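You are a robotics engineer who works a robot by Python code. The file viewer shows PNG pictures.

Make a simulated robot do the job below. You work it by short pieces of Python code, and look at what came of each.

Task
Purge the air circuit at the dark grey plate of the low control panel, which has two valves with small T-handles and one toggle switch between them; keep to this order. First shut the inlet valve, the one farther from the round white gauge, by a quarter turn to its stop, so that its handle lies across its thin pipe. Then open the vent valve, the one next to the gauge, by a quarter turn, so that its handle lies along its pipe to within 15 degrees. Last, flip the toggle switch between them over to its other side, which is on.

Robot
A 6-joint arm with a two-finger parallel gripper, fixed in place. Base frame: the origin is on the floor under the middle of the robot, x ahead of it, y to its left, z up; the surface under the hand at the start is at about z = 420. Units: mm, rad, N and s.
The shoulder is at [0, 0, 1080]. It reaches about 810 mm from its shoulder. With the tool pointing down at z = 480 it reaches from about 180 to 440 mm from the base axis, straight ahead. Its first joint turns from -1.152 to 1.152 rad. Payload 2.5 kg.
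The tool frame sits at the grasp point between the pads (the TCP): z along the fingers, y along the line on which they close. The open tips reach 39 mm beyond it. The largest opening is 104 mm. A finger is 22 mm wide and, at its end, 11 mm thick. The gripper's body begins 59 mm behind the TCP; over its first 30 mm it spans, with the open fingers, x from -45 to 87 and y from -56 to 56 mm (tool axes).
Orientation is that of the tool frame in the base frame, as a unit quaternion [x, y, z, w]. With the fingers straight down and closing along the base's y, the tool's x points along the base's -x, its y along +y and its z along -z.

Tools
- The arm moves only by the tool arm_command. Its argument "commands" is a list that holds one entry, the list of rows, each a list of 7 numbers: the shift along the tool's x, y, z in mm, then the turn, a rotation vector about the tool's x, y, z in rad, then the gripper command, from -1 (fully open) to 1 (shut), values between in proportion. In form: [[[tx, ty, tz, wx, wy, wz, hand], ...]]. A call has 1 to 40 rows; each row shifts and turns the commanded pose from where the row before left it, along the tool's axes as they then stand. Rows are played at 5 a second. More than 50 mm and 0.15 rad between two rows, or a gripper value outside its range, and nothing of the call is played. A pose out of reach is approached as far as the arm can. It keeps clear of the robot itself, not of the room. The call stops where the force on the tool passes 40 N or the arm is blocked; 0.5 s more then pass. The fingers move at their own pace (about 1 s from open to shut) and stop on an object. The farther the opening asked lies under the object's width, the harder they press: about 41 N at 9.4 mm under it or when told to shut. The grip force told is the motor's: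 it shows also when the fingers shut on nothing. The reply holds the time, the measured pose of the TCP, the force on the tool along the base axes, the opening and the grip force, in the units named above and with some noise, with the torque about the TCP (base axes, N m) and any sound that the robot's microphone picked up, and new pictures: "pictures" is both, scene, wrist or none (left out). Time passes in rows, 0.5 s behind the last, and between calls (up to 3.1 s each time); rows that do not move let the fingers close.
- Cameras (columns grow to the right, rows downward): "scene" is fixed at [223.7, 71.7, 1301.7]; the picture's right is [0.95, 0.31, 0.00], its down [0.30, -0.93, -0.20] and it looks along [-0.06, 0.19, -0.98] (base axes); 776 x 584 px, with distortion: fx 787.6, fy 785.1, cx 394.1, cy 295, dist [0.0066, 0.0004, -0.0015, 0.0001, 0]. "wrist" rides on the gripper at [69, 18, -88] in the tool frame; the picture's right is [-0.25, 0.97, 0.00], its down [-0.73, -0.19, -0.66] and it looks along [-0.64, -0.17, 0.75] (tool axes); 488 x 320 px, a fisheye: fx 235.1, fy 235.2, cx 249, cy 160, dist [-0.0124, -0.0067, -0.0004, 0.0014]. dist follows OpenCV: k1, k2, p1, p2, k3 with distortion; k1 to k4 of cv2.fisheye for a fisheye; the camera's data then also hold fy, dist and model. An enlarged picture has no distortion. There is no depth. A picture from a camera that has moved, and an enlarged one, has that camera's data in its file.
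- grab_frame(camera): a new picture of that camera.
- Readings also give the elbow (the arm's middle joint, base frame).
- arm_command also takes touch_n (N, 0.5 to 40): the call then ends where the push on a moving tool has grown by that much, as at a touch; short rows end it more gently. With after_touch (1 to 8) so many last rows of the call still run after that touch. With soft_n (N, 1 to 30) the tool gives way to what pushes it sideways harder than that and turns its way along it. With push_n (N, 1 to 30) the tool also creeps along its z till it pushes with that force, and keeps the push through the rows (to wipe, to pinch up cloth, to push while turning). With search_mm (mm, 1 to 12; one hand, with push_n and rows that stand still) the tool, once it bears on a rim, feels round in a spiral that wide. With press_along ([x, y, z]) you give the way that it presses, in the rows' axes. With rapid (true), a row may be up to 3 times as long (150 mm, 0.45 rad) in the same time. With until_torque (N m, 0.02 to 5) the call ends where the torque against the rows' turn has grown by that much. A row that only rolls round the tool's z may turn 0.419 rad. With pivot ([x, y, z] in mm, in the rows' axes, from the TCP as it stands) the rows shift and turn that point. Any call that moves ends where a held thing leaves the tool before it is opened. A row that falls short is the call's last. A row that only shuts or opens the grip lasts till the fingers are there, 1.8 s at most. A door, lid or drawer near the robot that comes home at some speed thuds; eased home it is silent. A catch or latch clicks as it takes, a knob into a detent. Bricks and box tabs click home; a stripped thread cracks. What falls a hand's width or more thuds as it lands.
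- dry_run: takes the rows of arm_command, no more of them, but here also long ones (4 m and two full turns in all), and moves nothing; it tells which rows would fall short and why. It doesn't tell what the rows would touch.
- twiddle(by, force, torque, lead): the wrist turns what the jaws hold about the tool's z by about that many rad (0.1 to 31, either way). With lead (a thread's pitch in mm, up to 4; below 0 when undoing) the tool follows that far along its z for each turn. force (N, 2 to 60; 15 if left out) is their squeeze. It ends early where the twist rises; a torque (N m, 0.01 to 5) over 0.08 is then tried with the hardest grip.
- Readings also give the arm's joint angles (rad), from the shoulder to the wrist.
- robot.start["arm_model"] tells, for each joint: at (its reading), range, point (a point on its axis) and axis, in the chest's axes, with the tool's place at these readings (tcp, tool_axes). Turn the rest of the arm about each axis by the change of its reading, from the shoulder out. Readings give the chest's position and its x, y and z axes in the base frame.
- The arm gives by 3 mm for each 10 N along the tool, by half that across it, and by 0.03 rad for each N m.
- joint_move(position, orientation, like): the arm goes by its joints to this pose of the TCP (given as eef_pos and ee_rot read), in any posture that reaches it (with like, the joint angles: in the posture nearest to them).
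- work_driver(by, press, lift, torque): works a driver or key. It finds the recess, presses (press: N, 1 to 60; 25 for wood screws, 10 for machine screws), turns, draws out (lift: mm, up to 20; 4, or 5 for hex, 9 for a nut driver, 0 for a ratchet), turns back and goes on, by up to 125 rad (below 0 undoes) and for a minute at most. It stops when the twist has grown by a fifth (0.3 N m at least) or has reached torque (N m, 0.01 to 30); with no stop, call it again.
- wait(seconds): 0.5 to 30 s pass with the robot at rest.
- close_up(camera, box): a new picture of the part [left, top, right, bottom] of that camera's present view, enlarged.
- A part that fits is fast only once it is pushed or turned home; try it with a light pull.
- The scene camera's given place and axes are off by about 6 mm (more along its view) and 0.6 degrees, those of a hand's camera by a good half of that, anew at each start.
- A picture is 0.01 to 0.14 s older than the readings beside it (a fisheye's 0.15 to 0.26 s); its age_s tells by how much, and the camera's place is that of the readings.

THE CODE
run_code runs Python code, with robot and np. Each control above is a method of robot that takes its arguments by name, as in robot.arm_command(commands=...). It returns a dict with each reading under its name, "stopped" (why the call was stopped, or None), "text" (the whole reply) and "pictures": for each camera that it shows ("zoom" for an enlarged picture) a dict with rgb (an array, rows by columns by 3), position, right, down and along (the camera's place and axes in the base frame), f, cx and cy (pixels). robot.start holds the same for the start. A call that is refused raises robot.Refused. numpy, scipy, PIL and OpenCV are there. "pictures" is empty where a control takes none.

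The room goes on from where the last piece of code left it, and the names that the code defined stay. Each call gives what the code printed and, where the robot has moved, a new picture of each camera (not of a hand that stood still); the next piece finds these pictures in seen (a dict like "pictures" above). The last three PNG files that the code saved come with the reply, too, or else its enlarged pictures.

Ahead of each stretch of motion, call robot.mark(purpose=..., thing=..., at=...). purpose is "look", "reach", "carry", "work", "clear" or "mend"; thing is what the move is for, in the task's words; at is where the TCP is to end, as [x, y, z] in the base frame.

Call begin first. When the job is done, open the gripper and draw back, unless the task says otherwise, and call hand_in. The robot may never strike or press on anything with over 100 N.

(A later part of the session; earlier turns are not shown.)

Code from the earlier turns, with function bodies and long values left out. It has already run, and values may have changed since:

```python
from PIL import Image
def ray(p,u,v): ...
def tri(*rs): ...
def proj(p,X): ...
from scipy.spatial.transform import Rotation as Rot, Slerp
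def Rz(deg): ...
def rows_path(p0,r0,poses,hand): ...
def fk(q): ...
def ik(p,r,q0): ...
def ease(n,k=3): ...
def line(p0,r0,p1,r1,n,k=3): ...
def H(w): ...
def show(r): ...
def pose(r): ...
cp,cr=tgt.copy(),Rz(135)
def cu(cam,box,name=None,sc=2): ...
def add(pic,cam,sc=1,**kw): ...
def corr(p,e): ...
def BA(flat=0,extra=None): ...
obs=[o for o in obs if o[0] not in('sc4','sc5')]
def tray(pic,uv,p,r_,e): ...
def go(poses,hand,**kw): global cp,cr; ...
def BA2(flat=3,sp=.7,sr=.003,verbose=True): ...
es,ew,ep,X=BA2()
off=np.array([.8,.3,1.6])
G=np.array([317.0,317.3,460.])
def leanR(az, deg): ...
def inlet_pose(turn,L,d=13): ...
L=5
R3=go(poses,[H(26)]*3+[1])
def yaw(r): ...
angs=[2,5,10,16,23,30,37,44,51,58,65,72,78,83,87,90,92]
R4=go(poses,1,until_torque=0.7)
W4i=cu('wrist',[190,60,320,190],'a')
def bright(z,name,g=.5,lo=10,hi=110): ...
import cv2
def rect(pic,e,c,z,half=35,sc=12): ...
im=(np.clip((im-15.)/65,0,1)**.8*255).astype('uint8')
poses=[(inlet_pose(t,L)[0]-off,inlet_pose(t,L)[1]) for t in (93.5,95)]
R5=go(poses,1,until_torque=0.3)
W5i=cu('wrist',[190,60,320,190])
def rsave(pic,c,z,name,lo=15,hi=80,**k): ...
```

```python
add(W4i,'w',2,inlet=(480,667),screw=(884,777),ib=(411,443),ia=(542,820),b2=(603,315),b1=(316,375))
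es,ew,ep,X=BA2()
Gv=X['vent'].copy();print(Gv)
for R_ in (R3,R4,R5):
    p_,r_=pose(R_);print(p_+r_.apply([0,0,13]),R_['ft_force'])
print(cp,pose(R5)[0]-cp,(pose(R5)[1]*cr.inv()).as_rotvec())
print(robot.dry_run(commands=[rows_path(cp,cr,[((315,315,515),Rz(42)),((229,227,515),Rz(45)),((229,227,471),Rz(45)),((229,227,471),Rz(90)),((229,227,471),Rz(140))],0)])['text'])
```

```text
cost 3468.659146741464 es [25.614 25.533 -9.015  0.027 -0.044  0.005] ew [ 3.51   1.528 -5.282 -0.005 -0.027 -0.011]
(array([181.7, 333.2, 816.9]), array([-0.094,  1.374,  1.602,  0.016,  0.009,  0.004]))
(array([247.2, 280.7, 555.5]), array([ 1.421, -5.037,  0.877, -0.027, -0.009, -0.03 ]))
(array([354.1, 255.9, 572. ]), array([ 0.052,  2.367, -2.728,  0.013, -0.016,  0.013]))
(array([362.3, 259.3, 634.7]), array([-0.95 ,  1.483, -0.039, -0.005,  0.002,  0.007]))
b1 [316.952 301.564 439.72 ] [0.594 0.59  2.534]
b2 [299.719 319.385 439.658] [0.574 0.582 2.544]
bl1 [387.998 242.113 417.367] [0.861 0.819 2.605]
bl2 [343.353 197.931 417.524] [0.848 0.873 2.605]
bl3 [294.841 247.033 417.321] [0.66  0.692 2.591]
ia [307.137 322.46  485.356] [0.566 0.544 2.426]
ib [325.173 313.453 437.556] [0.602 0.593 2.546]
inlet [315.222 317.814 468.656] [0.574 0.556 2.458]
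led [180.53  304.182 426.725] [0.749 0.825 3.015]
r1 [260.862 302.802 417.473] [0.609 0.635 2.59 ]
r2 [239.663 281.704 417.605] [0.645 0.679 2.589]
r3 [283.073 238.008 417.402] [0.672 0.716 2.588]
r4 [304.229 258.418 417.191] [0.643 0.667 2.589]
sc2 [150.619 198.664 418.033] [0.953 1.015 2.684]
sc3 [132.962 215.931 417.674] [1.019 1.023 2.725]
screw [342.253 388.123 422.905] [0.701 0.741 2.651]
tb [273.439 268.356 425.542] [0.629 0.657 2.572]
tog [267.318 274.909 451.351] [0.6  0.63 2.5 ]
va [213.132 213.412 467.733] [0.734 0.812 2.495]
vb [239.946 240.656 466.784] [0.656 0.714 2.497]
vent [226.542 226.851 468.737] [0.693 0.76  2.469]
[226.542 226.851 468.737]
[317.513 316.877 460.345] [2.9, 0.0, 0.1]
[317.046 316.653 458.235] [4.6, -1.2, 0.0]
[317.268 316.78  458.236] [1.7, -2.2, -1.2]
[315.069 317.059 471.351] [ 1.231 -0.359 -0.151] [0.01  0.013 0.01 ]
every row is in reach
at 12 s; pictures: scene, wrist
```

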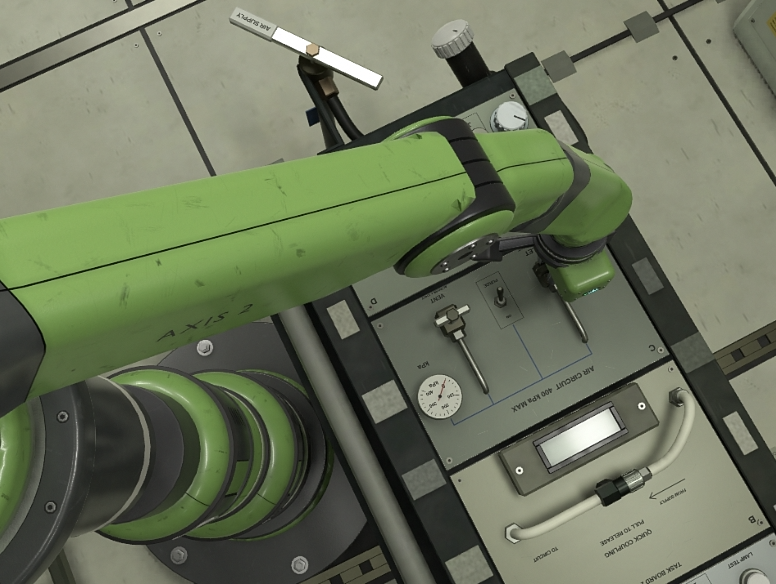

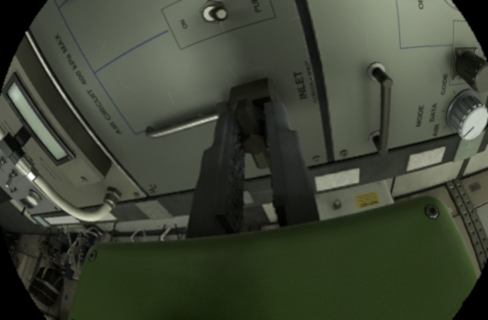

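```python
obs=[o for o in obs if not(o[1] is W4i and o[0] in('ia','ib'))]
es,ew,ep,X=BA2()
```

```text
cost 45.76013968457179 es [-9.052  1.556  4.98  -0.002 -0.001 -0.004] ew [-3.107  0.942  0.187  0.005 -0.001  0.001]
(array([181.7, 333.2, 816.9]), array([-0.146,  0.101,  0.287,  0.002, -0.002, -0.   ]))
(array([247.2, 280.7, 555.5]), array([ 0.197, -0.057, -0.286,  0.   ,  0.005, -0.004]))
(array([354.1, 255.9, 572. ]), array([-0.315, -1.025, -0.297,  0.001,  0.   ,  0.002]))
(array([362.3, 259.3, 634.7]), array([-0.117,  1.096,  0.307, -0.   , -0.003,  0.003]))
b1 [318.596 301.533 438.14 ] [0.596 0.587 2.54 ]
b2 [301.713 318.681 438.561] [0.573 0.577 2.553]
bl1 [391.029 243.27  417.411] [0.877 0.816 2.612]
bl2 [346.369 199.141 417.522] [0.857 0.871 2.612]
bl3 [297.808 247.299 417.563] [0.66  0.689 2.596]
ia [303.396 331.185 464.781] [0.576 0.581 2.495]
ib [330.637 304.048 465.057] [0.599 0.594 2.511]
inlet [317.325 317.018 467.448] [0.577 0.552 2.46 ]
led [184.303 303.49  421.334] [0.746 0.83  3.14 ]
r1 [263.972 301.769 417.525] [0.606 0.629 2.597]
r2 [243.186 280.872 417.588] [0.639 0.674 2.597]
r3 [286.154 238.299 417.592] [0.67  0.713 2.593]
r4 [306.929 259.183 417.428] [0.643 0.662 2.593]
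sc2 [155.185 198.693 419.496] [0.938 1.013 2.692]
sc3 [138.064 215.41  419.441] [0.999 1.019 2.727]
screw [344.042 388.058 420.224] [0.704 0.746 2.667]
tb [276.491 268.504 424.99 ] [0.624 0.653 2.574]
tog [269.702 275.4   448.368] [0.598 0.629 2.509]
va [215.227 214.057 466.321] [0.726 0.814 2.502]
vb [241.759 241.199 465.167] [0.65  0.715 2.501]
vent [228.438 227.467 467.309] [0.685 0.762 2.474]
at 12 s; pictures: none, as the robot has not moved
```

```python
off=np.array([.6,-.1,1.0])
up=cp-cr.apply([0,0,36])
robot.mark(purpose='clear',thing='inlet valve handle',at=(up+off).tolist())
poses=[(cp,cr)]+line(cp,cr,up,cr,4,1)
R6=go(poses,H(30))
assert R6['stopped'] is None and np.linalg.norm(pose(R6)[0]-cp)<4
Gv=np.array([228.4,227.3,473.])
from scipy.interpolate import BSpline
def bez(ctrl,r0_,r1_,n,k=3,rf=1.):
    ctrl=np.array(ctrl,float);m=len(ctrl);d=min(3,m-1)
    kn=np.r_[[0]*d,np.linspace(0,1,m-d+1),[1]*d];pp=BSpline(kn,ctrl,d)(np.linspace(0,1,400))
    sl=np.r_[0,np.cumsum(np.linalg.norm(np.diff(pp,axis=0),axis=1))];sl/=sl[-1];S=Slerp([0,1],Rot.concatenate([r0_,r1_]))
    return [(np.array([np.interp(t,sl,pp[:,i]) for i in range(3)]),S(min(1,t*rf))) for t in ease(n,k)]
t=Gv-off
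poses=bez([cp,cp+[-12,-12,12],t+[8,8,50],t+[0,0,42],t+[0,0,25],t],cr,Rz(44.5),14,3,1.5)
print(np.array([p for p,_ in poses]))
robot.mark(purpose='reach',thing='vent valve handle',at=Gv.tolist())
R7=go(poses,H(30))
W7=cu('wrist',[190,60,320,190],'a')
S7=cu('scene',[490,230,610,320],'b',1)
```

```text
clock: 14.2
eef_pos: [313.3, 317.2, 508.7]
ee_rot: [-0.343, 0.938, -0.019, 0.04]
ft_force: [-0.3, 0.5, 0.7]
moment: [-0.02, -0.01, -0.02]
opening: 30.2
finger_force: 0.3
joint angles: [-0.826, 1.874, 0.0, 0.876, -0.309, 0.398, 0.218]
elbow: [208.5, 226.2, 955.9]
joints allow a turn about the tool's z of: [2.793, -3.142]
chest position: [-0.7, 0.6, 1080.0]
chest axes: [[1.0, 0.0, 0.0], [0.0, 1.0, 0.0], [0.0, 0.0, 1.0]]
[[309.449 314.705 509.348]
 [304.148 309.206 512.503]
 [295.897 300.485 515.608]
 [286.134 290.04  517.855]
 [276.327 279.478 519.195]
 [266.51  268.863 519.9  ]
 [256.692 258.227 520.095]
 [246.87  247.598 519.794]
 [237.057 237.045 518.508]
 [229.146 228.746 511.137]
 [227.918 227.518 496.816]
 [227.809 227.409 484.408]
 [227.8   227.4   476.136]
 [227.8   227.4   472.   ]]
clock: 16.2
eef_pos: [252.8, 250.6, 522.3]
ee_rot: [-0.371, 0.929, 0.0, 0.005]
ft_force: [-0.8, -1.2, 0.2]
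moment: [0.05, -0.02, 0.01]
opening: 30.2
finger_force: 0.1
joint angles: [-0.787, 1.735, 0.0, 1.388, -0.394, 0.014, 0.414]
elbow: [225.4, 225.3, 998.7]
out of reach, approached as far as the arm can: row 8 (row 8: the arm can't take that pose from this posture; short by 5.0 mm and 0.0 rad)
joints allow a turn about the tool's z of: [3.142, -5.76]
chest position: [-0.7, 0.6, 1080.0]
chest axes: [[1.0, 0.0, 0.0], [0.0, 1.0, 0.0], [0.0, 0.0, 1.0]]
at 16 s; pictures: scene, wrist, a.png, b.png
```

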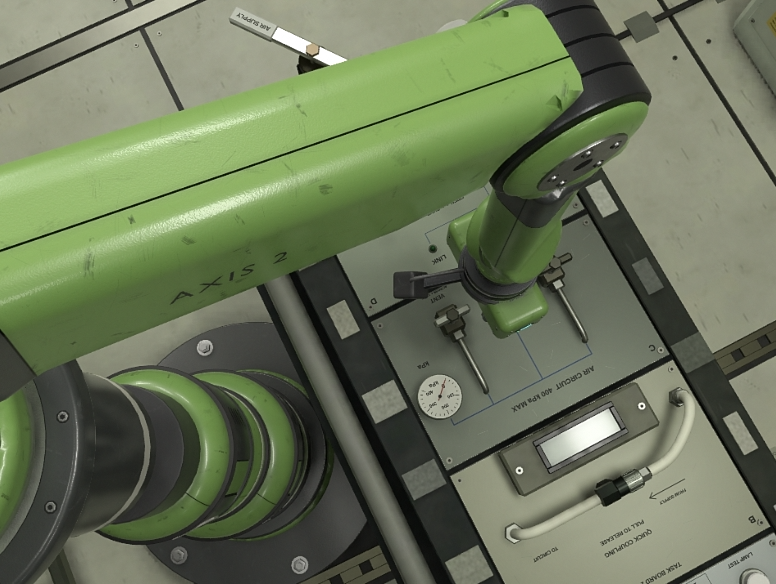

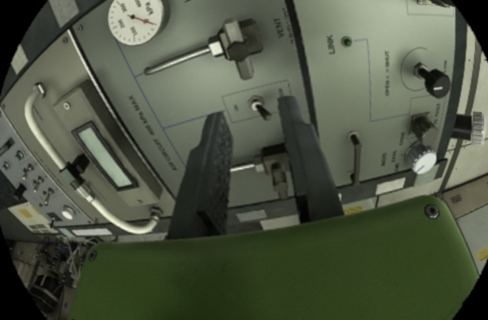

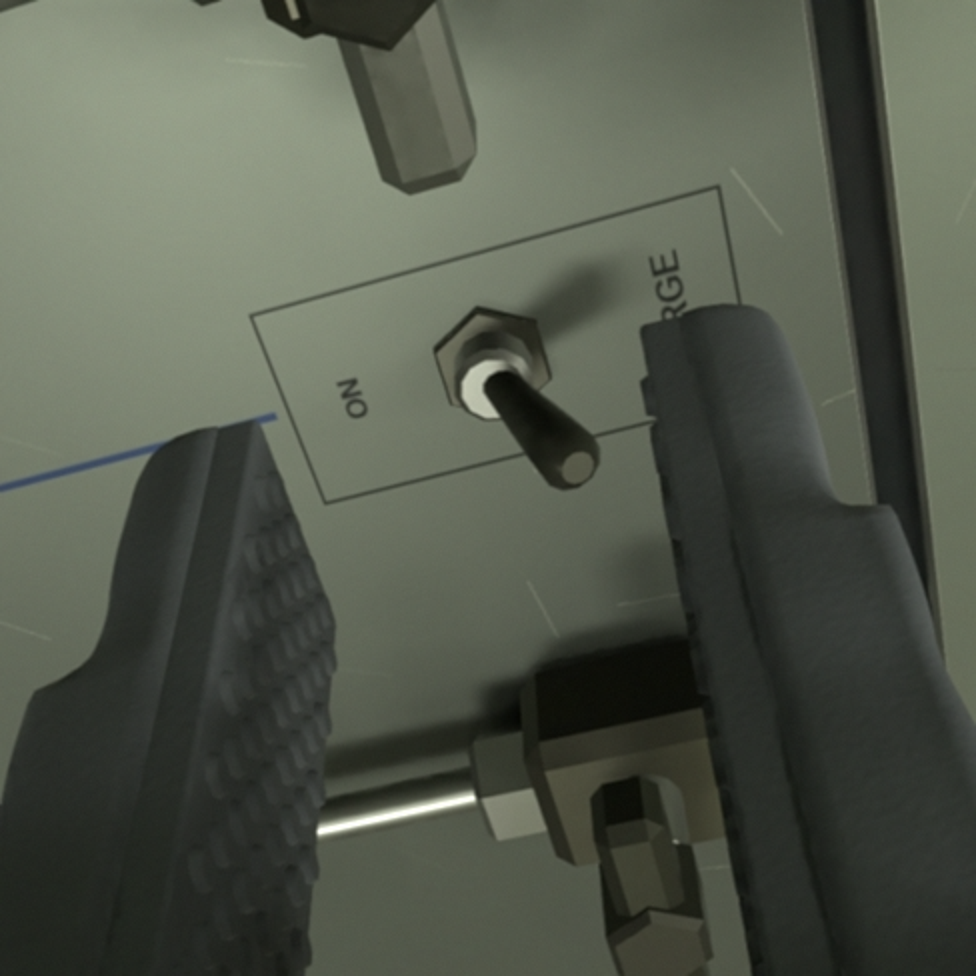

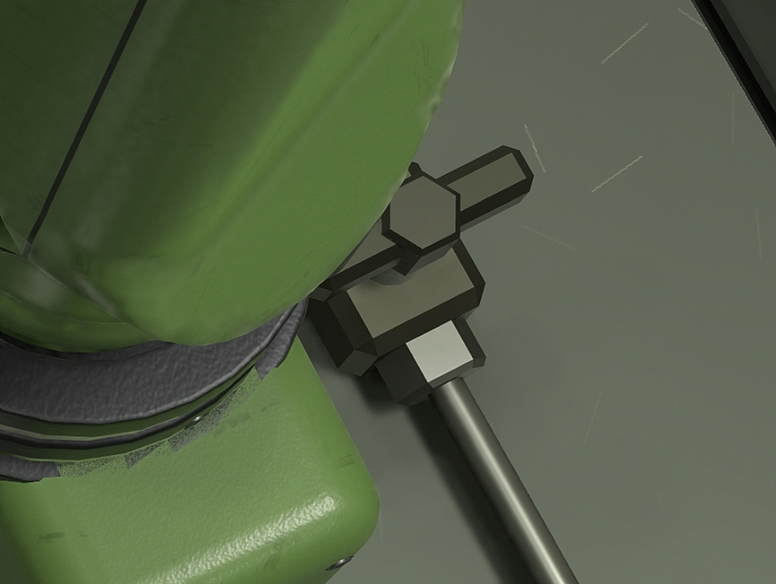

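```python
qn=np.array(R7['joint angles']);pf,rf,_=fk(qn);pm,rm=pose(R7)
print(pf,pm,(rf*rm.inv()).as_rotvec())
qa,c=ik(Gv+[0,0,32],Rz(44.5),np.array([-.78,1.8,0,1.4,0,-.1,0]));print(qa,c)
qb,c=ik(Gv,Rz(44.5),qa);print(qb,c)
cp=(pf+pm)/2;cr=Slerp([0,1],Rot.concatenate([rf,rm]))(.5)
pj=[fk(qn+(qa-qn)*t)[:2] for t in (.08,.25,.48,.7,.88,1)]
pd=[(Gv+[0,0,h],Rz(44.5)) for h in (23,13,5,0)]
for p_,r_ in pj: print(p_,r_.apply([0,0,1]))
print(robot.dry_run(commands=[rows_path(cp,cr,pj+pd,H(30))])['text'])
print(robot.dry_run(commands=[rows_path(cp,cr,pj+pd+[(Gv,Rz(a)) for a in np.arange(50,140,7)]+[(Gv+[0,0,h],Rz(135)) for h in (10,20,30,40)],H(30))])['text'])
W7v=cu('wrist',[195,5,285,95],'a')
```

```text
[251.328 250.797 521.17 ] [252.8 250.6 522.3] [-0.002  0.001  0.   ]
[-0.783  1.78   0.     1.444  0.024 -0.095  0.03 ] 9.117090342705919e-27
[-0.783  1.884 -0.     1.297  0.011 -0.046  0.018] 2.6642416754161083e-26
[249.053 249.241 519.765] [ 0.006  0.003 -1.   ]
[244.498 245.788 516.849] [ 0.001  0.005 -1.   ]
[238.909 240.741 513.043] [-0.003  0.007 -1.   ]
[234.132 235.431 509.544] [-0.003  0.006 -1.   ]
[230.593 230.685 506.785] [-0.002  0.003 -1.   ]
[228.4 227.3 505. ] [-0. -0. -1.]
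every row is in reach
every row is in reach
at 16 s; pictures: scene, wrist, a.png
```

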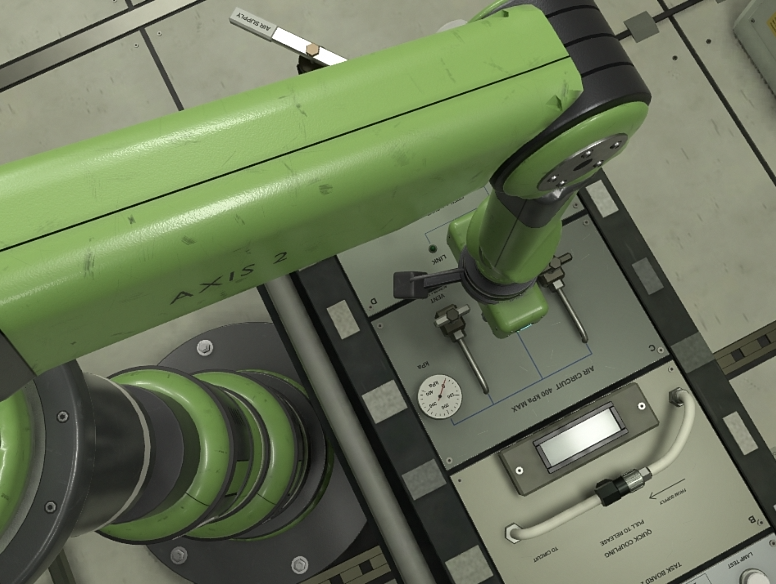

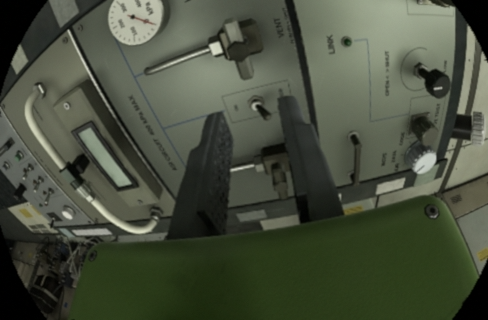

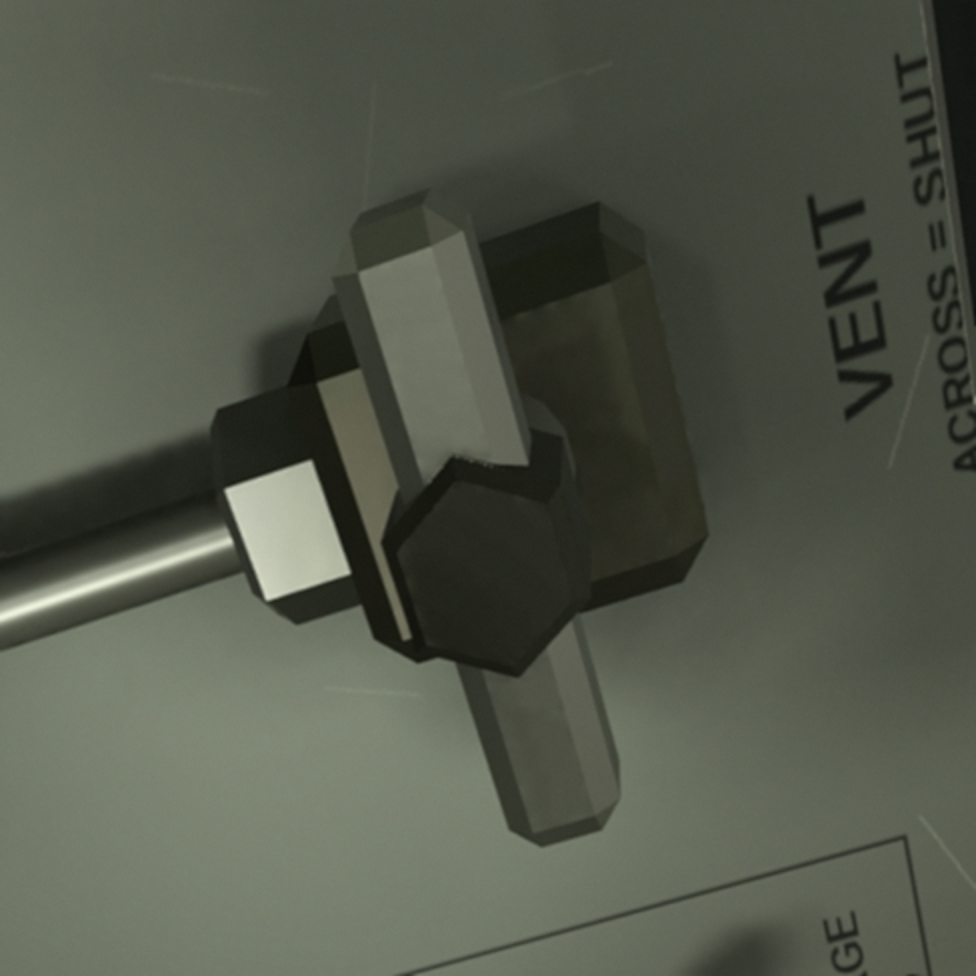

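```python
add(W7v,'w',2,vent=(484,569),va=(396,259),vb=(561,825),r2=(905,837))
add(W7,'w',2,tog=(577,467),r2=(718,186),r3=(251,316),r4=(326,503),tb=(494,389))
es,ew,ep,X=BA2()
Gv=np.r_[X['vent'][:2],473.]
assert np.linalg.norm(Gv[:2]-[228.4,227.3])<2
robot.mark(purpose='reach',thing='vent valve handle',at=Gv.tolist())
R8=go(pj,H(30))
def best(R_):
    pf,rf,_=fk(np.array(R_['joint angles']));pm,rm=pose(R_)
    return (pf+pm)/2,Slerp([0,1],Rot.concatenate([rf,rm]))(.5)
pb,rb=best(R8);print(pb-cp,(rb*cr.inv()).as_rotvec())
if 'out of reach' not in R8['text'] and np.linalg.norm(pb-cp)<3.5 and (rb*cr.inv()).magnitude()<.02:
    cp=pb
    R9=go([(Gv+[0,0,h],Rz(44.5)) for h in (27,18,9,3,0)],H(30))
    W9=cu('wrist',[190,60,320,190],'a')
```

```text
cost 58.13778180001039 es [-8.834  2.761  3.136 -0.001 -0.002 -0.005] ew [-2.359  0.988  0.099  0.005 -0.002 -0.001]
(array([181.7, 333.2, 816.9]), array([-0.53 ,  0.206, -0.093,  0.003, -0.003, -0.   ]))
(array([188.8, 215. , 609.4]), array([ 0.993,  0.436,  0.977, -0.001, -0.001, -0.002]))
(array([247.2, 280.7, 555.5]), array([-0.356, -0.535, -0.596,  0.001,  0.005, -0.004]))
(array([354.1, 255.9, 572. ]), array([-0.305, -1.073, -0.397,  0.001,  0.001,  0.002]))
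(array([362.3, 259.3, 634.7]), array([-0.091,  1.086,  0.115, -0.   , -0.002,  0.003]))
b1 [318.043 301.169 437.972] [0.548 0.542 2.519]
b2 [301.112 318.326 438.4  ] [0.524 0.531 2.53 ]
bl1 [390.648 242.859 417.076] [0.835 0.785 2.586]
bl2 [345.971 198.585 417.192] [0.804 0.822 2.586]
bl3 [297.265 246.805 417.239] [0.601 0.627 2.57 ]
ia [302.795 330.806 464.754] [0.528 0.537 2.478]
ib [330.11  303.636 465.091] [0.555 0.554 2.494]
inlet [316.731 316.695 467.307] [0.53  0.511 2.443]
led [183.476 302.975 421.185] [0.676 0.751 3.108]
r1 [263.298 301.363 417.212] [0.543 0.562 2.571]
r2 [242.485 280.429 417.271] [0.567 0.596 2.57 ]
r3 [285.586 237.786 417.234] [0.609 0.646 2.564]
r4 [306.371 258.733 417.056] [0.587 0.604 2.564]
sc2 [154.372 197.913 419.042] [0.863 0.909 2.664]
sc3 [137.194 214.665 418.979] [0.927 0.915 2.699]
screw [343.457 387.857 419.831] [0.671 0.722 2.645]
tb [275.889 268.057 424.746] [0.561 0.585 2.545]
tog [269.1   274.921 448.206] [0.538 0.56  2.486]
va [214.526 213.429 465.968] [0.653 0.718 2.482]
vb [241.342 240.484 465.453] [0.583 0.628 2.468]
vent [227.819 226.773 467.088] [0.613 0.669 2.454]
clock: 17.7
eef_pos: [228.8, 227.3, 504.2]
ee_rot: [-0.38, 0.925, 0.002, 0.001]
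ft_force: [-0.1, 0.0, -0.5]
moment: [-0.01, 0.0, -0.02]
opening: 30.2
finger_force: 0.1
joint angles: [-0.784, 1.782, 0.0, 1.445, 0.016, -0.103, 0.04]
elbow: [224.5, 225.6, 980.7]
joints allow a turn about the tool's z of: [3.142, -3.142]
chest position: [-0.7, 0.6, 1080.0]
chest axes: [[1.0, 0.0, 0.0], [0.0, 1.0, 0.0], [0.0, 0.0, 1.0]]
[-0.058  0.09  -0.772] [ 0.004 -0.001  0.003]
clock: 18.9
eef_pos: [227.3, 226.9, 473.0]
ee_rot: [-0.38, 0.925, 0.001, 0.0]
ft_force: [-1.1, 1.1, 0.7]
moment: [0.03, -0.03, 0.01]
opening: 30.2
finger_force: 0.0
joint angles: [-0.785, 1.881, 0.0, 1.306, -0.002, -0.056, 0.037]
elbow: [215.6, 214.3, 950.5]
joints allow a turn about the tool's z of: [3.316, -3.316]
chest position: [-0.7, 0.6, 1080.0]
chest axes: [[1.0, 0.0, 0.0], [0.0, 1.0, 0.0], [0.0, 0.0, 1.0]]
at 19 s; pictures: scene, wrist, a.png
```

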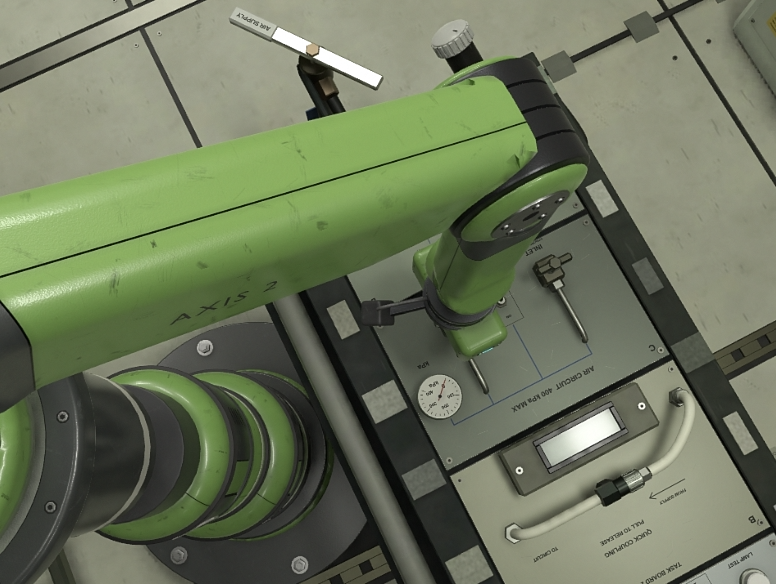

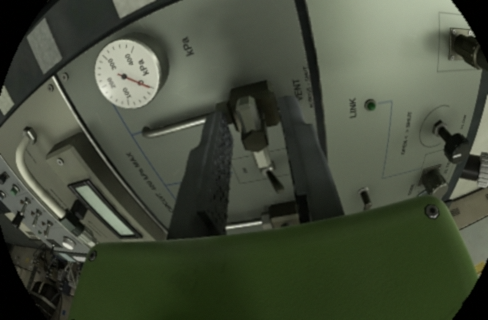

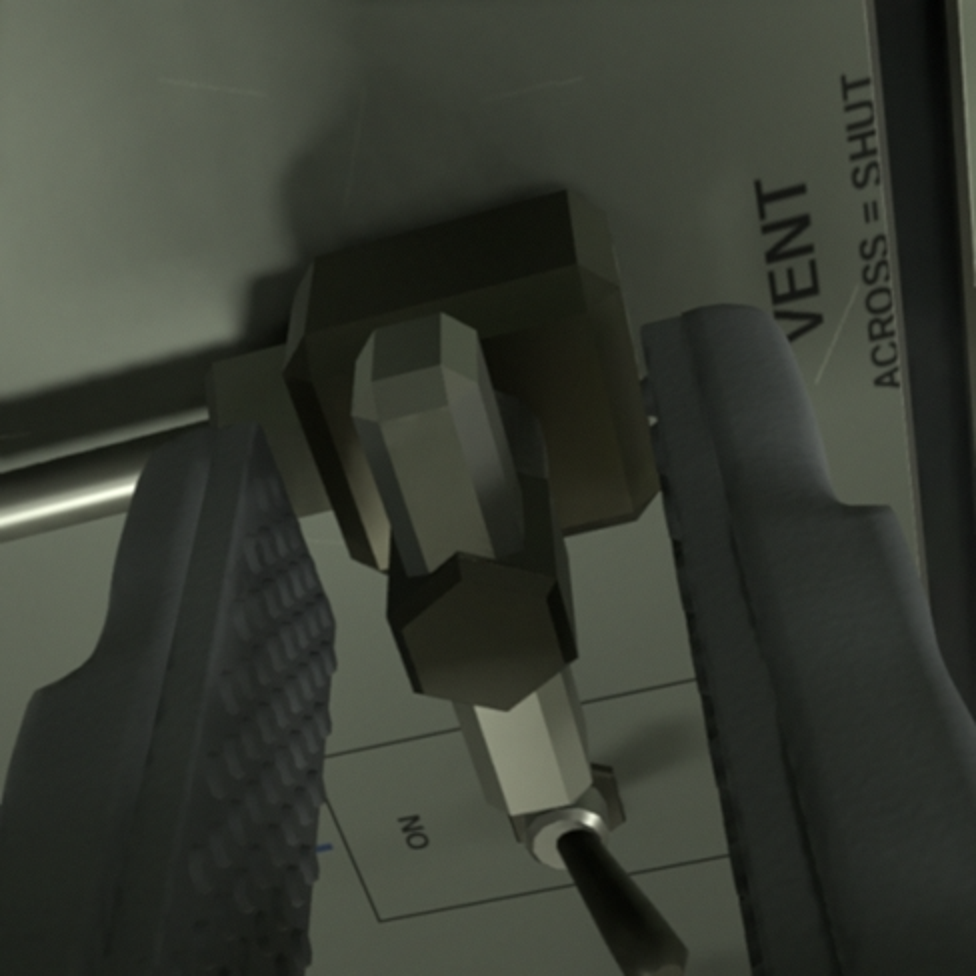

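```python
pm,rm=pose(R9)
o,d=tray(W9,(484/2,643/2),pm,rm,ew);print(o,d,o+d*(pm[2]-467.2-o[2]))
angs=[2,5,10,16,23,30,37,44,51,58,65,72,78,83,87,90,91.5]
poses=[(Gv,Rz(44.5+a)) for a in angs]
dr=robot.dry_run(commands=[rows_path(cp,cr,poses,1)])['text'];print(dr);assert 'every row' in dr
robot.mark(purpose='reach',thing='vent valve handle',at=Gv.tolist())
R10=go([(cp,cr)],1)
assert 10<R10['opening']<18 and np.linalg.norm(R10['ft_force'])<15
robot.mark(purpose='work',thing='vent valve handle',at=Gv.tolist())
R11=go(poses,1,until_torque=0.6)
print(R11['stopped'],yaw(R11))
W11=cu('wrist',[190,60,320,190],'a')
rsave(W11,Gv,465.3,'b',10,130)
```

```text
[ 69.013  16.368 -90.294] [-0.731 -0.159  1.   ] [-1.272  1.1    5.8  ]
every row is in reach
clock: 19.9
eef_pos: [227.3, 226.7, 472.9]
ee_rot: [-0.38, 0.925, 0.001, 0.0]
ft_force: [-0.4, -0.4, -0.2]
mean force: [-0.06, -0.28, 0.12]
moment: [0.01, 0.0, 0.03]
opening: 14.7
finger_force: 40.7
joint angles: [-0.785, 1.881, 0.0, 1.306, -0.002, -0.056, 0.035]
elbow: [215.6, 214.3, 950.5]
joints allow a turn about the tool's z of: [3.316, -3.316]
chest position: [-0.7, 0.6, 1080.0]
chest axes: [[1.0, 0.0, 0.0], [0.0, 1.0, 0.0], [0.0, 0.0, 1.0]]
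clock: 23.8
eef_pos: [228.5, 228.0, 473.4]
ee_rot: [0.927, -0.376, -0.002, 0.001]
ft_force: [-0.5, -0.5, 0.6]
moment: [-0.03, 0.02, -0.25]
opening: 14.7
finger_force: 40.6
joint angles: [-0.78, 1.883, 0.0, 1.299, -0.08, -0.045, -1.485]
elbow: [219.2, 216.8, 953.1]
joints allow a turn about the tool's z of: [4.887, -1.745]
chest position: [-0.7, 0.6, 1080.0]
chest axes: [[1.0, 0.0, 0.0], [0.0, 1.0, 0.0], [0.0, 0.0, 1.0]]
None 135.84383275887922
at 24 s; pictures: scene, wrist, a.png, b.png
```

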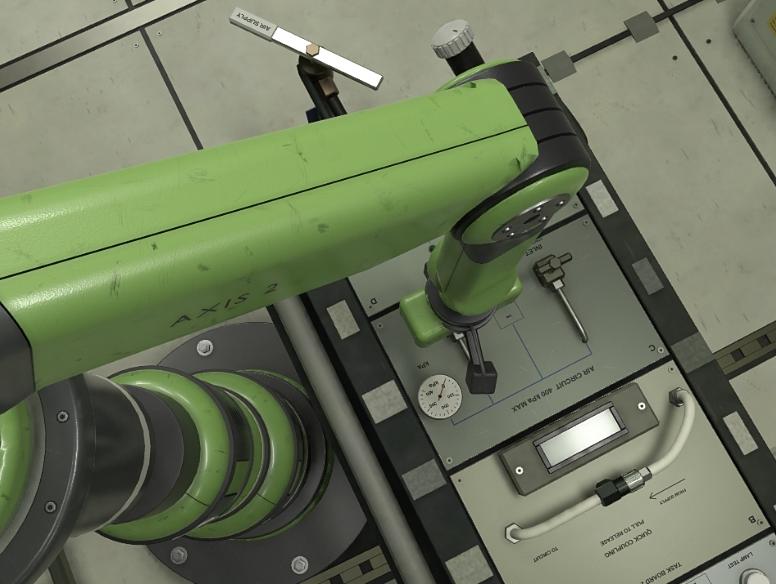

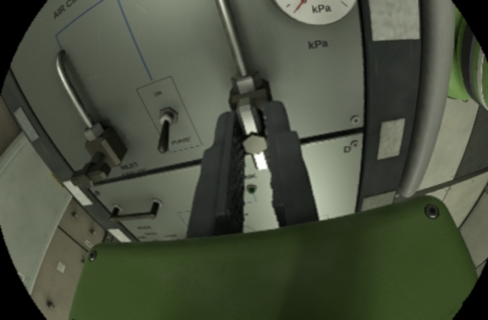

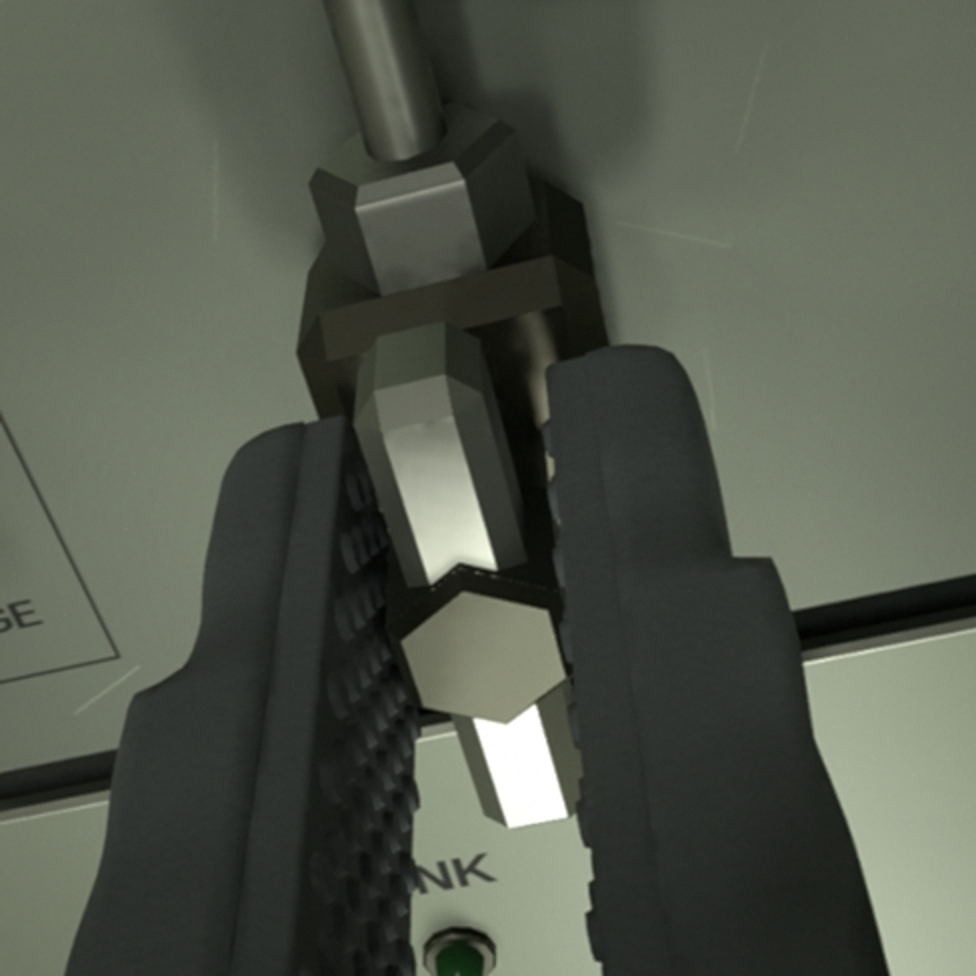

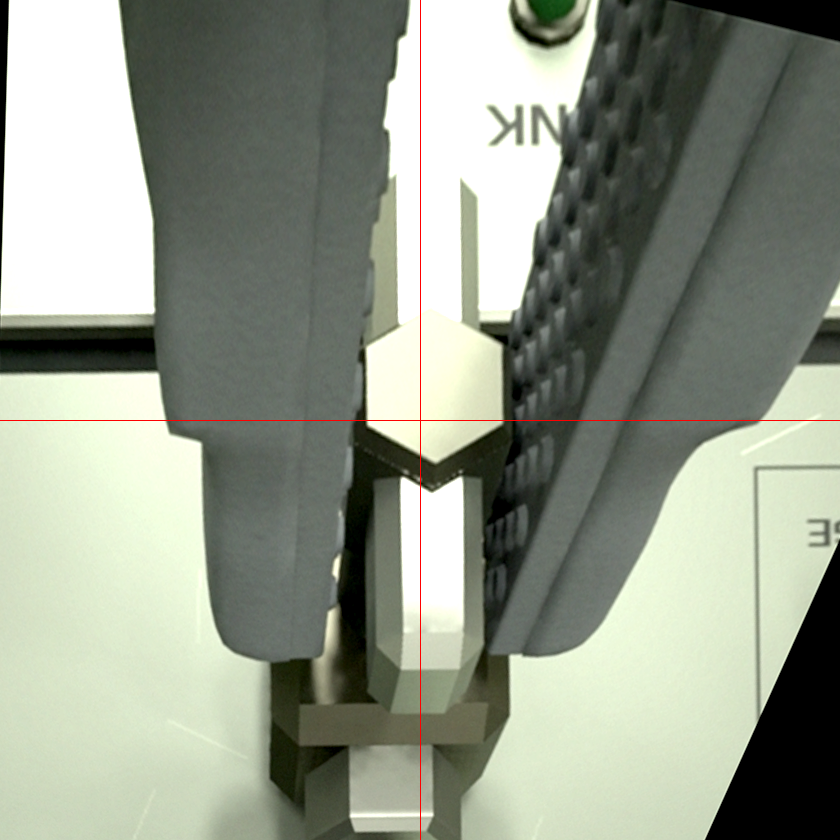

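```python
Vd=np.array([np.cos(np.radians(-45.2)),np.sin(np.radians(-45.2)),0])
TB=np.r_[X['tb'][:2],0]
pre=TB-31*Vd+[0,0,453]
up=cp+[0,0,32]
poses=[(cp,cr)]+line(cp,cr,up,cr,4,1)
dr=robot.dry_run(commands=[rows_path(cp,cr,poses,1)])['text'];print(dr);assert 'every row' in dr
robot.mark(purpose='clear',thing='vent valve handle',at=up.tolist())
R12=go(poses,H(28))
qn=np.array(R12['joint angles'])
pb,rb=best(R12);print(pb-cp,(rb*cr.inv()).as_rotvec())
cp,cr=pb,rb
path=bez([cp,cp+[8,14,3],pre+[-2,-4,50],pre+[0,0,35],pre+[0,0,18],pre],cr,Rz(134.8),12,2,2)
qe,_=ik(path[5][0],path[5][1],np.array([-.83,1.8,0,1.25,-.03,.1,-1.6]));print(qn,qe)
tt=ease(12,2)
for i in range(5): path[i]=fk(qn+(qe-qn)*tt[i]/tt[5])[:2]
for p_,r_ in path: print(p_,r_.apply([0,0,1]))
dr=robot.dry_run(commands=[rows_path(cp,cr,path+[(pre+[0,0,-3]+Vd*24,Rz(134.8))],1)])['text'];print(dr)
if 'every row' in dr:
    robot.mark(purpose='reach',thing='toggle switch',at=pre.tolist())
    R13=go(path,1)
    W13=cu('wrist',[190,50,320,180],'a')
```

```text
every row is in reach
clock: 25.5
eef_pos: [227.2, 227.2, 505.1]
ee_rot: [0.928, -0.372, -0.001, -0.001]
ft_force: [-0.3, -0.1, 0.0]
moment: [0.01, 0.0, 0.03]
opening: 28.1
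finger_force: 0.0
joint angles: [-0.782, 1.777, 0.0, 1.45, -0.021, -0.098, -1.529]
elbow: [226.2, 223.7, 986.5]
joints allow a turn about the tool's z of: [4.712, -1.571]
chest position: [-0.7, 0.6, 1080.0]
chest axes: [[1.0, 0.0, 0.0], [0.0, 1.0, 0.0], [0.0, 0.0, 1.0]]
[-0.417  0.416  0.471] [0.002 0.002 0.006]
[-0.782  1.777  0.     1.45  -0.021 -0.098 -1.529] [-0.839  1.811 -0.     1.214 -0.033  0.134 -1.547]
[229.541 230.842 505.102] [-0.002  0.002 -1.   ]
[233.271 238.266 503.819] [-0.001  0.001 -1.   ]
[237.654 247.718 502.586] [-0. -0. -1.]
[241.714 257.349 501.76 ] [ 0.    -0.001 -1.   ]
[245.438 267.142 501.341] [ 0.    -0.001 -1.   ]
[248.814 277.078 501.326] [ 0.  0. -1.]
[252.129 285.663 496.31 ] [ 0.  0. -1.]
[253.685 289.332 486.78 ] [ 0.  0. -1.]
[253.98  289.923 476.24 ] [ 0.  0. -1.]
[254.038 290.04  465.677] [ 0.  0. -1.]
[254.045 290.053 457.226] [ 0.  0. -1.]
[254.045 290.053 453.   ] [ 0.  0. -1.]
every row is in reach
clock: 28.3
eef_pos: [254.2, 287.1, 451.8]
ee_rot: [0.922, -0.387, 0.001, -0.001]
ft_force: [-0.4, 0.4, -0.4]
moment: [0.01, -0.02, 0.04]
opening: 0.1
finger_force: 40.5
joint angles: [-0.85, 2.014, 0.0, 0.86, -0.086, 0.309, -1.567]
elbow: [192.4, 213.1, 914.4]
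joints allow a turn about the tool's z of: [4.538, -1.396]
chest position: [-0.7, 0.6, 1080.0]
chest axes: [[1.0, 0.0, 0.0], [0.0, 1.0, 0.0], [0.0, 0.0, 1.0]]
at 28 s; pictures: scene, wrist, a.png
```

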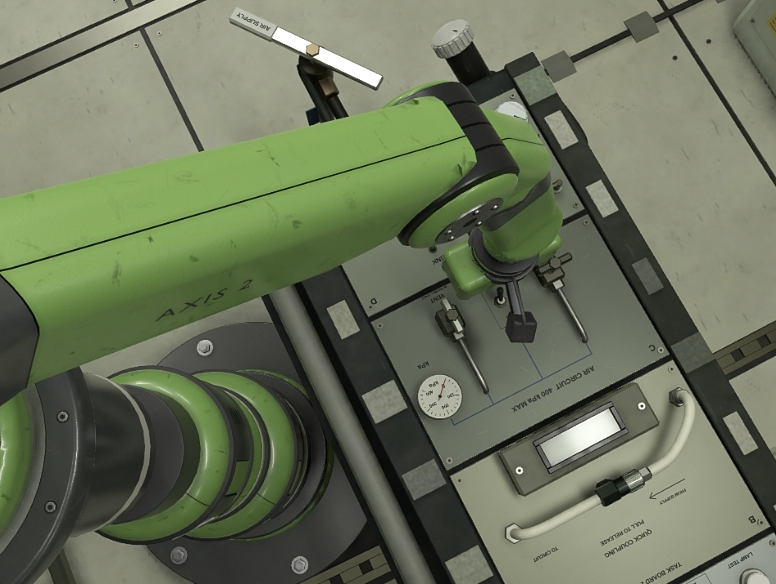

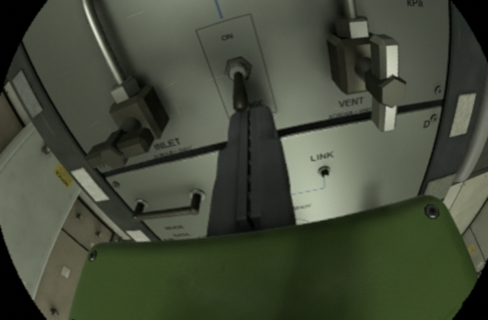

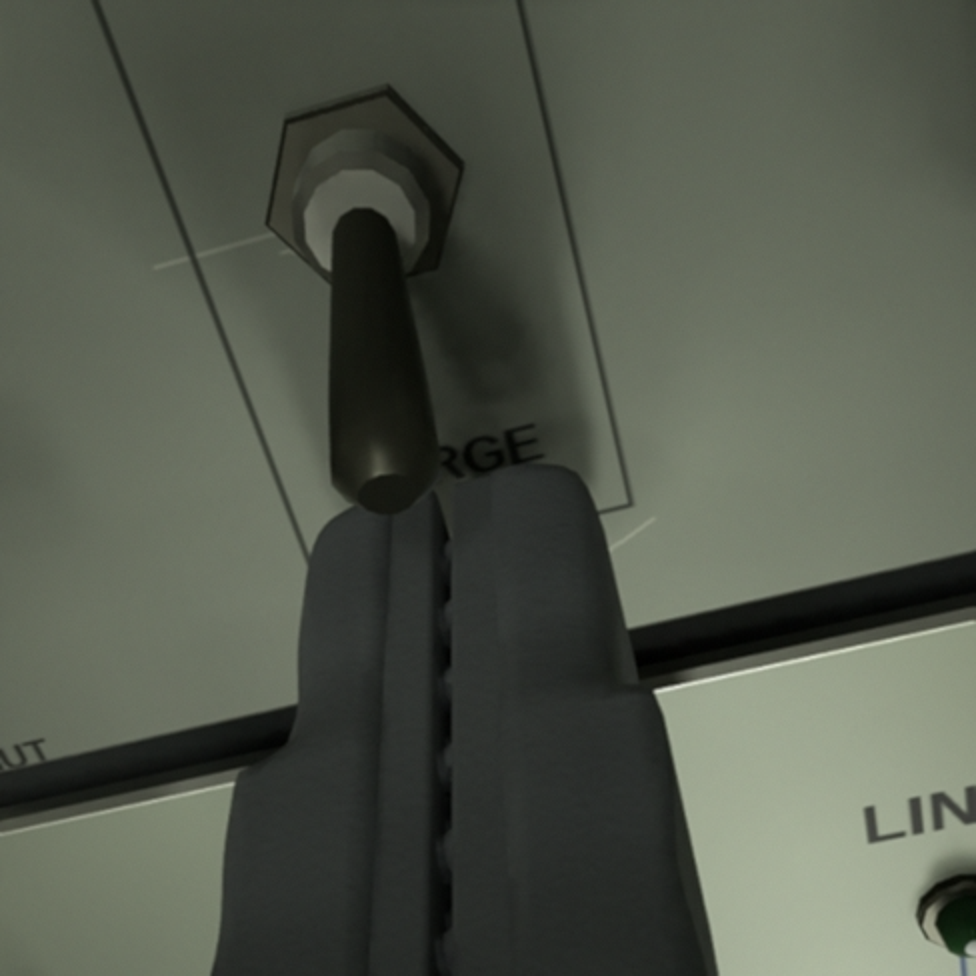

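```python
pb,rb=best(R13);print(pb,pb-cp,(rb*cr.inv()).as_rotvec())
o,d=tray(W13,(443/2,487/2),pb,rb,ew);print('tip',o,d,o+d*(10.4-o[0])/d[0])
o,d=tray(W13,(382/2,493/2),pb,rb,ew);print('lever top',o+d*(pb[2]-448.2-o[2]), rb.inv().apply(X['tog']-pb))
o,d=tray(W13,(361/2,222/2),pb,rb,ew);print('base',o+d*(pb[2]-424.7-o[2]), rb.inv().apply(X['tb']-pb))
```

```text
[254.08  287.747 451.986] [ 0.035 -2.307 -1.014] [-0.    -0.002 -0.006]
tip [ 67.068  16.152 -90.007] [-0.523 -0.135  1.   ] [10.4    1.481 18.391]
lever top [18.623 -0.56   3.786] [19.668 -1.726  3.815]
base [28.216 -0.136 27.286] [29.285 -1.725 27.29 ]
at 28 s; pictures: none, as the robot has not moved
```

```python
cp,cr=pb,rb
side=rb.apply([0,-1.7,0])
poses=[(cp+Vd*a+(side+[0,0,2])*min(1,a/4),cr) for a in (2,5,9,13,16,18.5)]
robot.mark(purpose='work',thing='toggle switch',at=poses[-1][0].tolist())
R14=go(poses,1,touch_n=14)
print(R14['stopped'])
W14=cu('wrist',[190,40,320,170],'a')
```

```text
clock: 29.9
eef_pos: [267.2, 277.2, 453.1]
ee_rot: [0.922, -0.387, 0.0, -0.001]
ft_force: [-4.3, 2.4, 1.8]
moment: [0.04, 0.04, 0.0]
opening: 0.1
finger_force: 35.2
joint angles: [-0.803, 2.005, 0.0, 0.869, -0.079, 0.307, -1.621]
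elbow: [200.1, 209.1, 920.7]
joints allow a turn about the tool's z of: [4.538, -1.396]
chest position: [-0.7, 0.6, 1080.0]
chest axes: [[1.0, 0.0, 0.0], [0.0, 1.0, 0.0], [0.0, 0.0, 1.0]]
heard: click
None
at 30 s; pictures: scene, wrist, a.png
```

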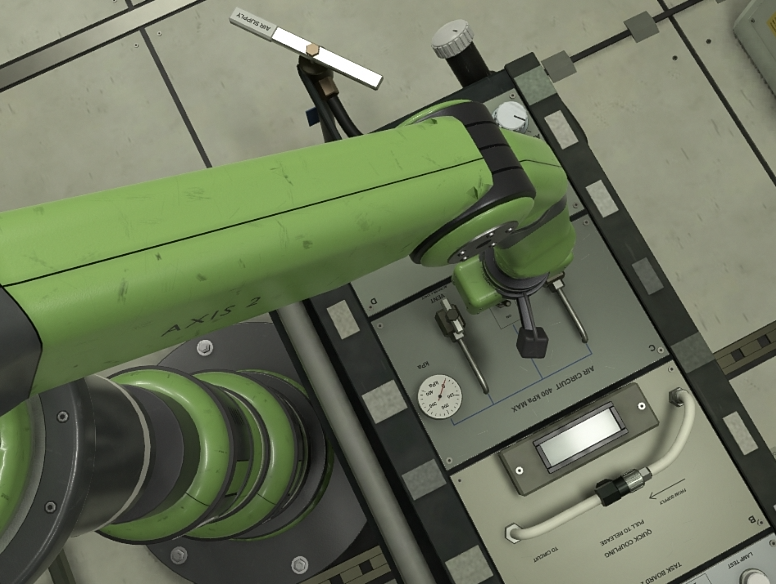

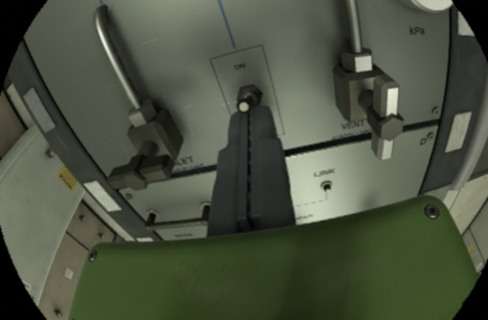

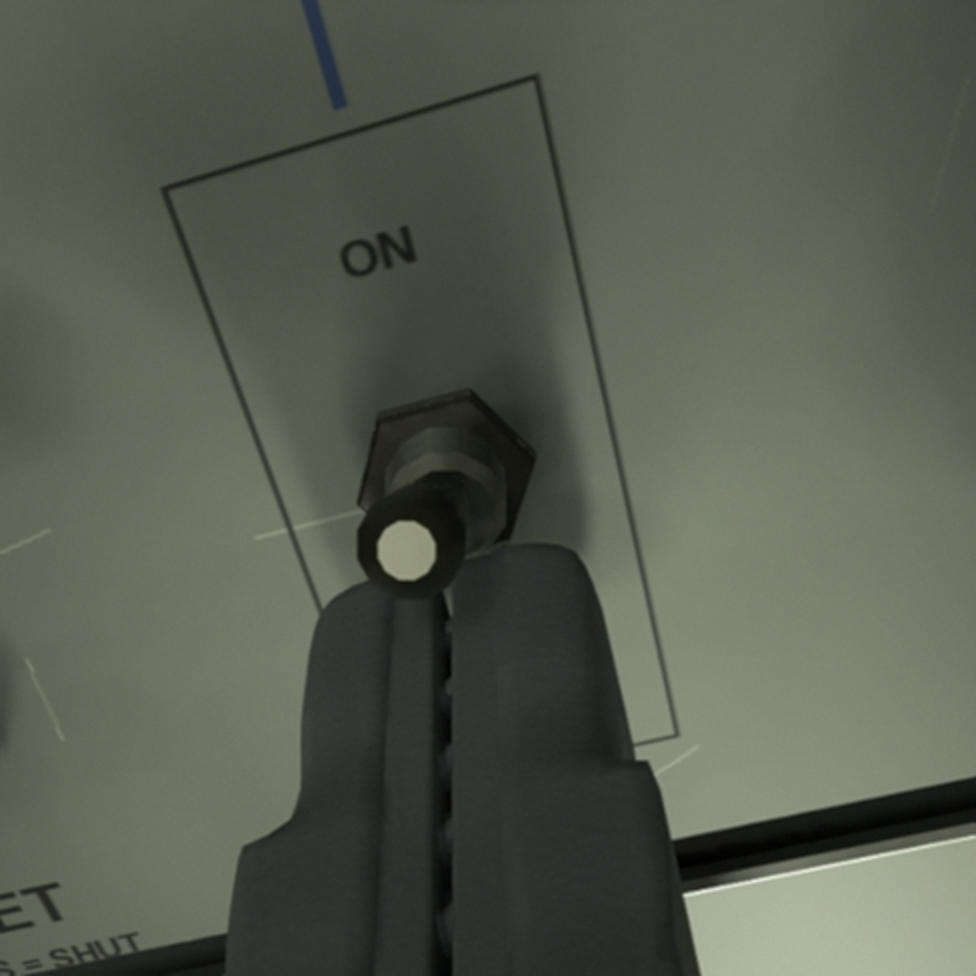

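```python
end=np.array([255,312,640.])
path=bez([cp,cp-Vd*7+[0,0,6],cp-Vd*10+[0,0,45],end-[0,6,70],end],cr,cr,12,3)
hands=[1 if p[2]<510 else -1 for p,_ in path]
dr=robot.dry_run(commands=[rows_path(cp,cr,path,hands)])['text'];print(dr);assert 'every row' in dr
robot.mark(purpose='clear',thing='toggle switch',at=end.tolist())
R15=go(path,hands)
Sf=cu('scene',[400,220,640,400],'a',1)
Wf=cu('wrist',[150,0,370,130],'b')
```

```text
every row is in reach
clock: 32.8
eef_pos: [254.0, 316.0, 638.8]
ee_rot: [0.922, -0.386, 0.003, -0.001]
ft_force: [-0.4, -0.1, 0.3]
moment: [-0.02, -0.02, 0.01]
opening: 104.0
finger_force: 0.0
joint angles: [-0.894, 1.4, 0.0, 1.564, -0.084, 0.202, -1.473]
elbow: [207.2, 256.1, 1110.8]
joints allow a turn about the tool's z of: [4.538, -1.571]
chest position: [-0.7, 0.6, 1080.0]
chest axes: [[1.0, 0.0, 0.0], [0.0, 1.0, 0.0], [0.0, 0.0, 1.0]]
at 33 s; pictures: scene, wrist, a.png, b.png
```

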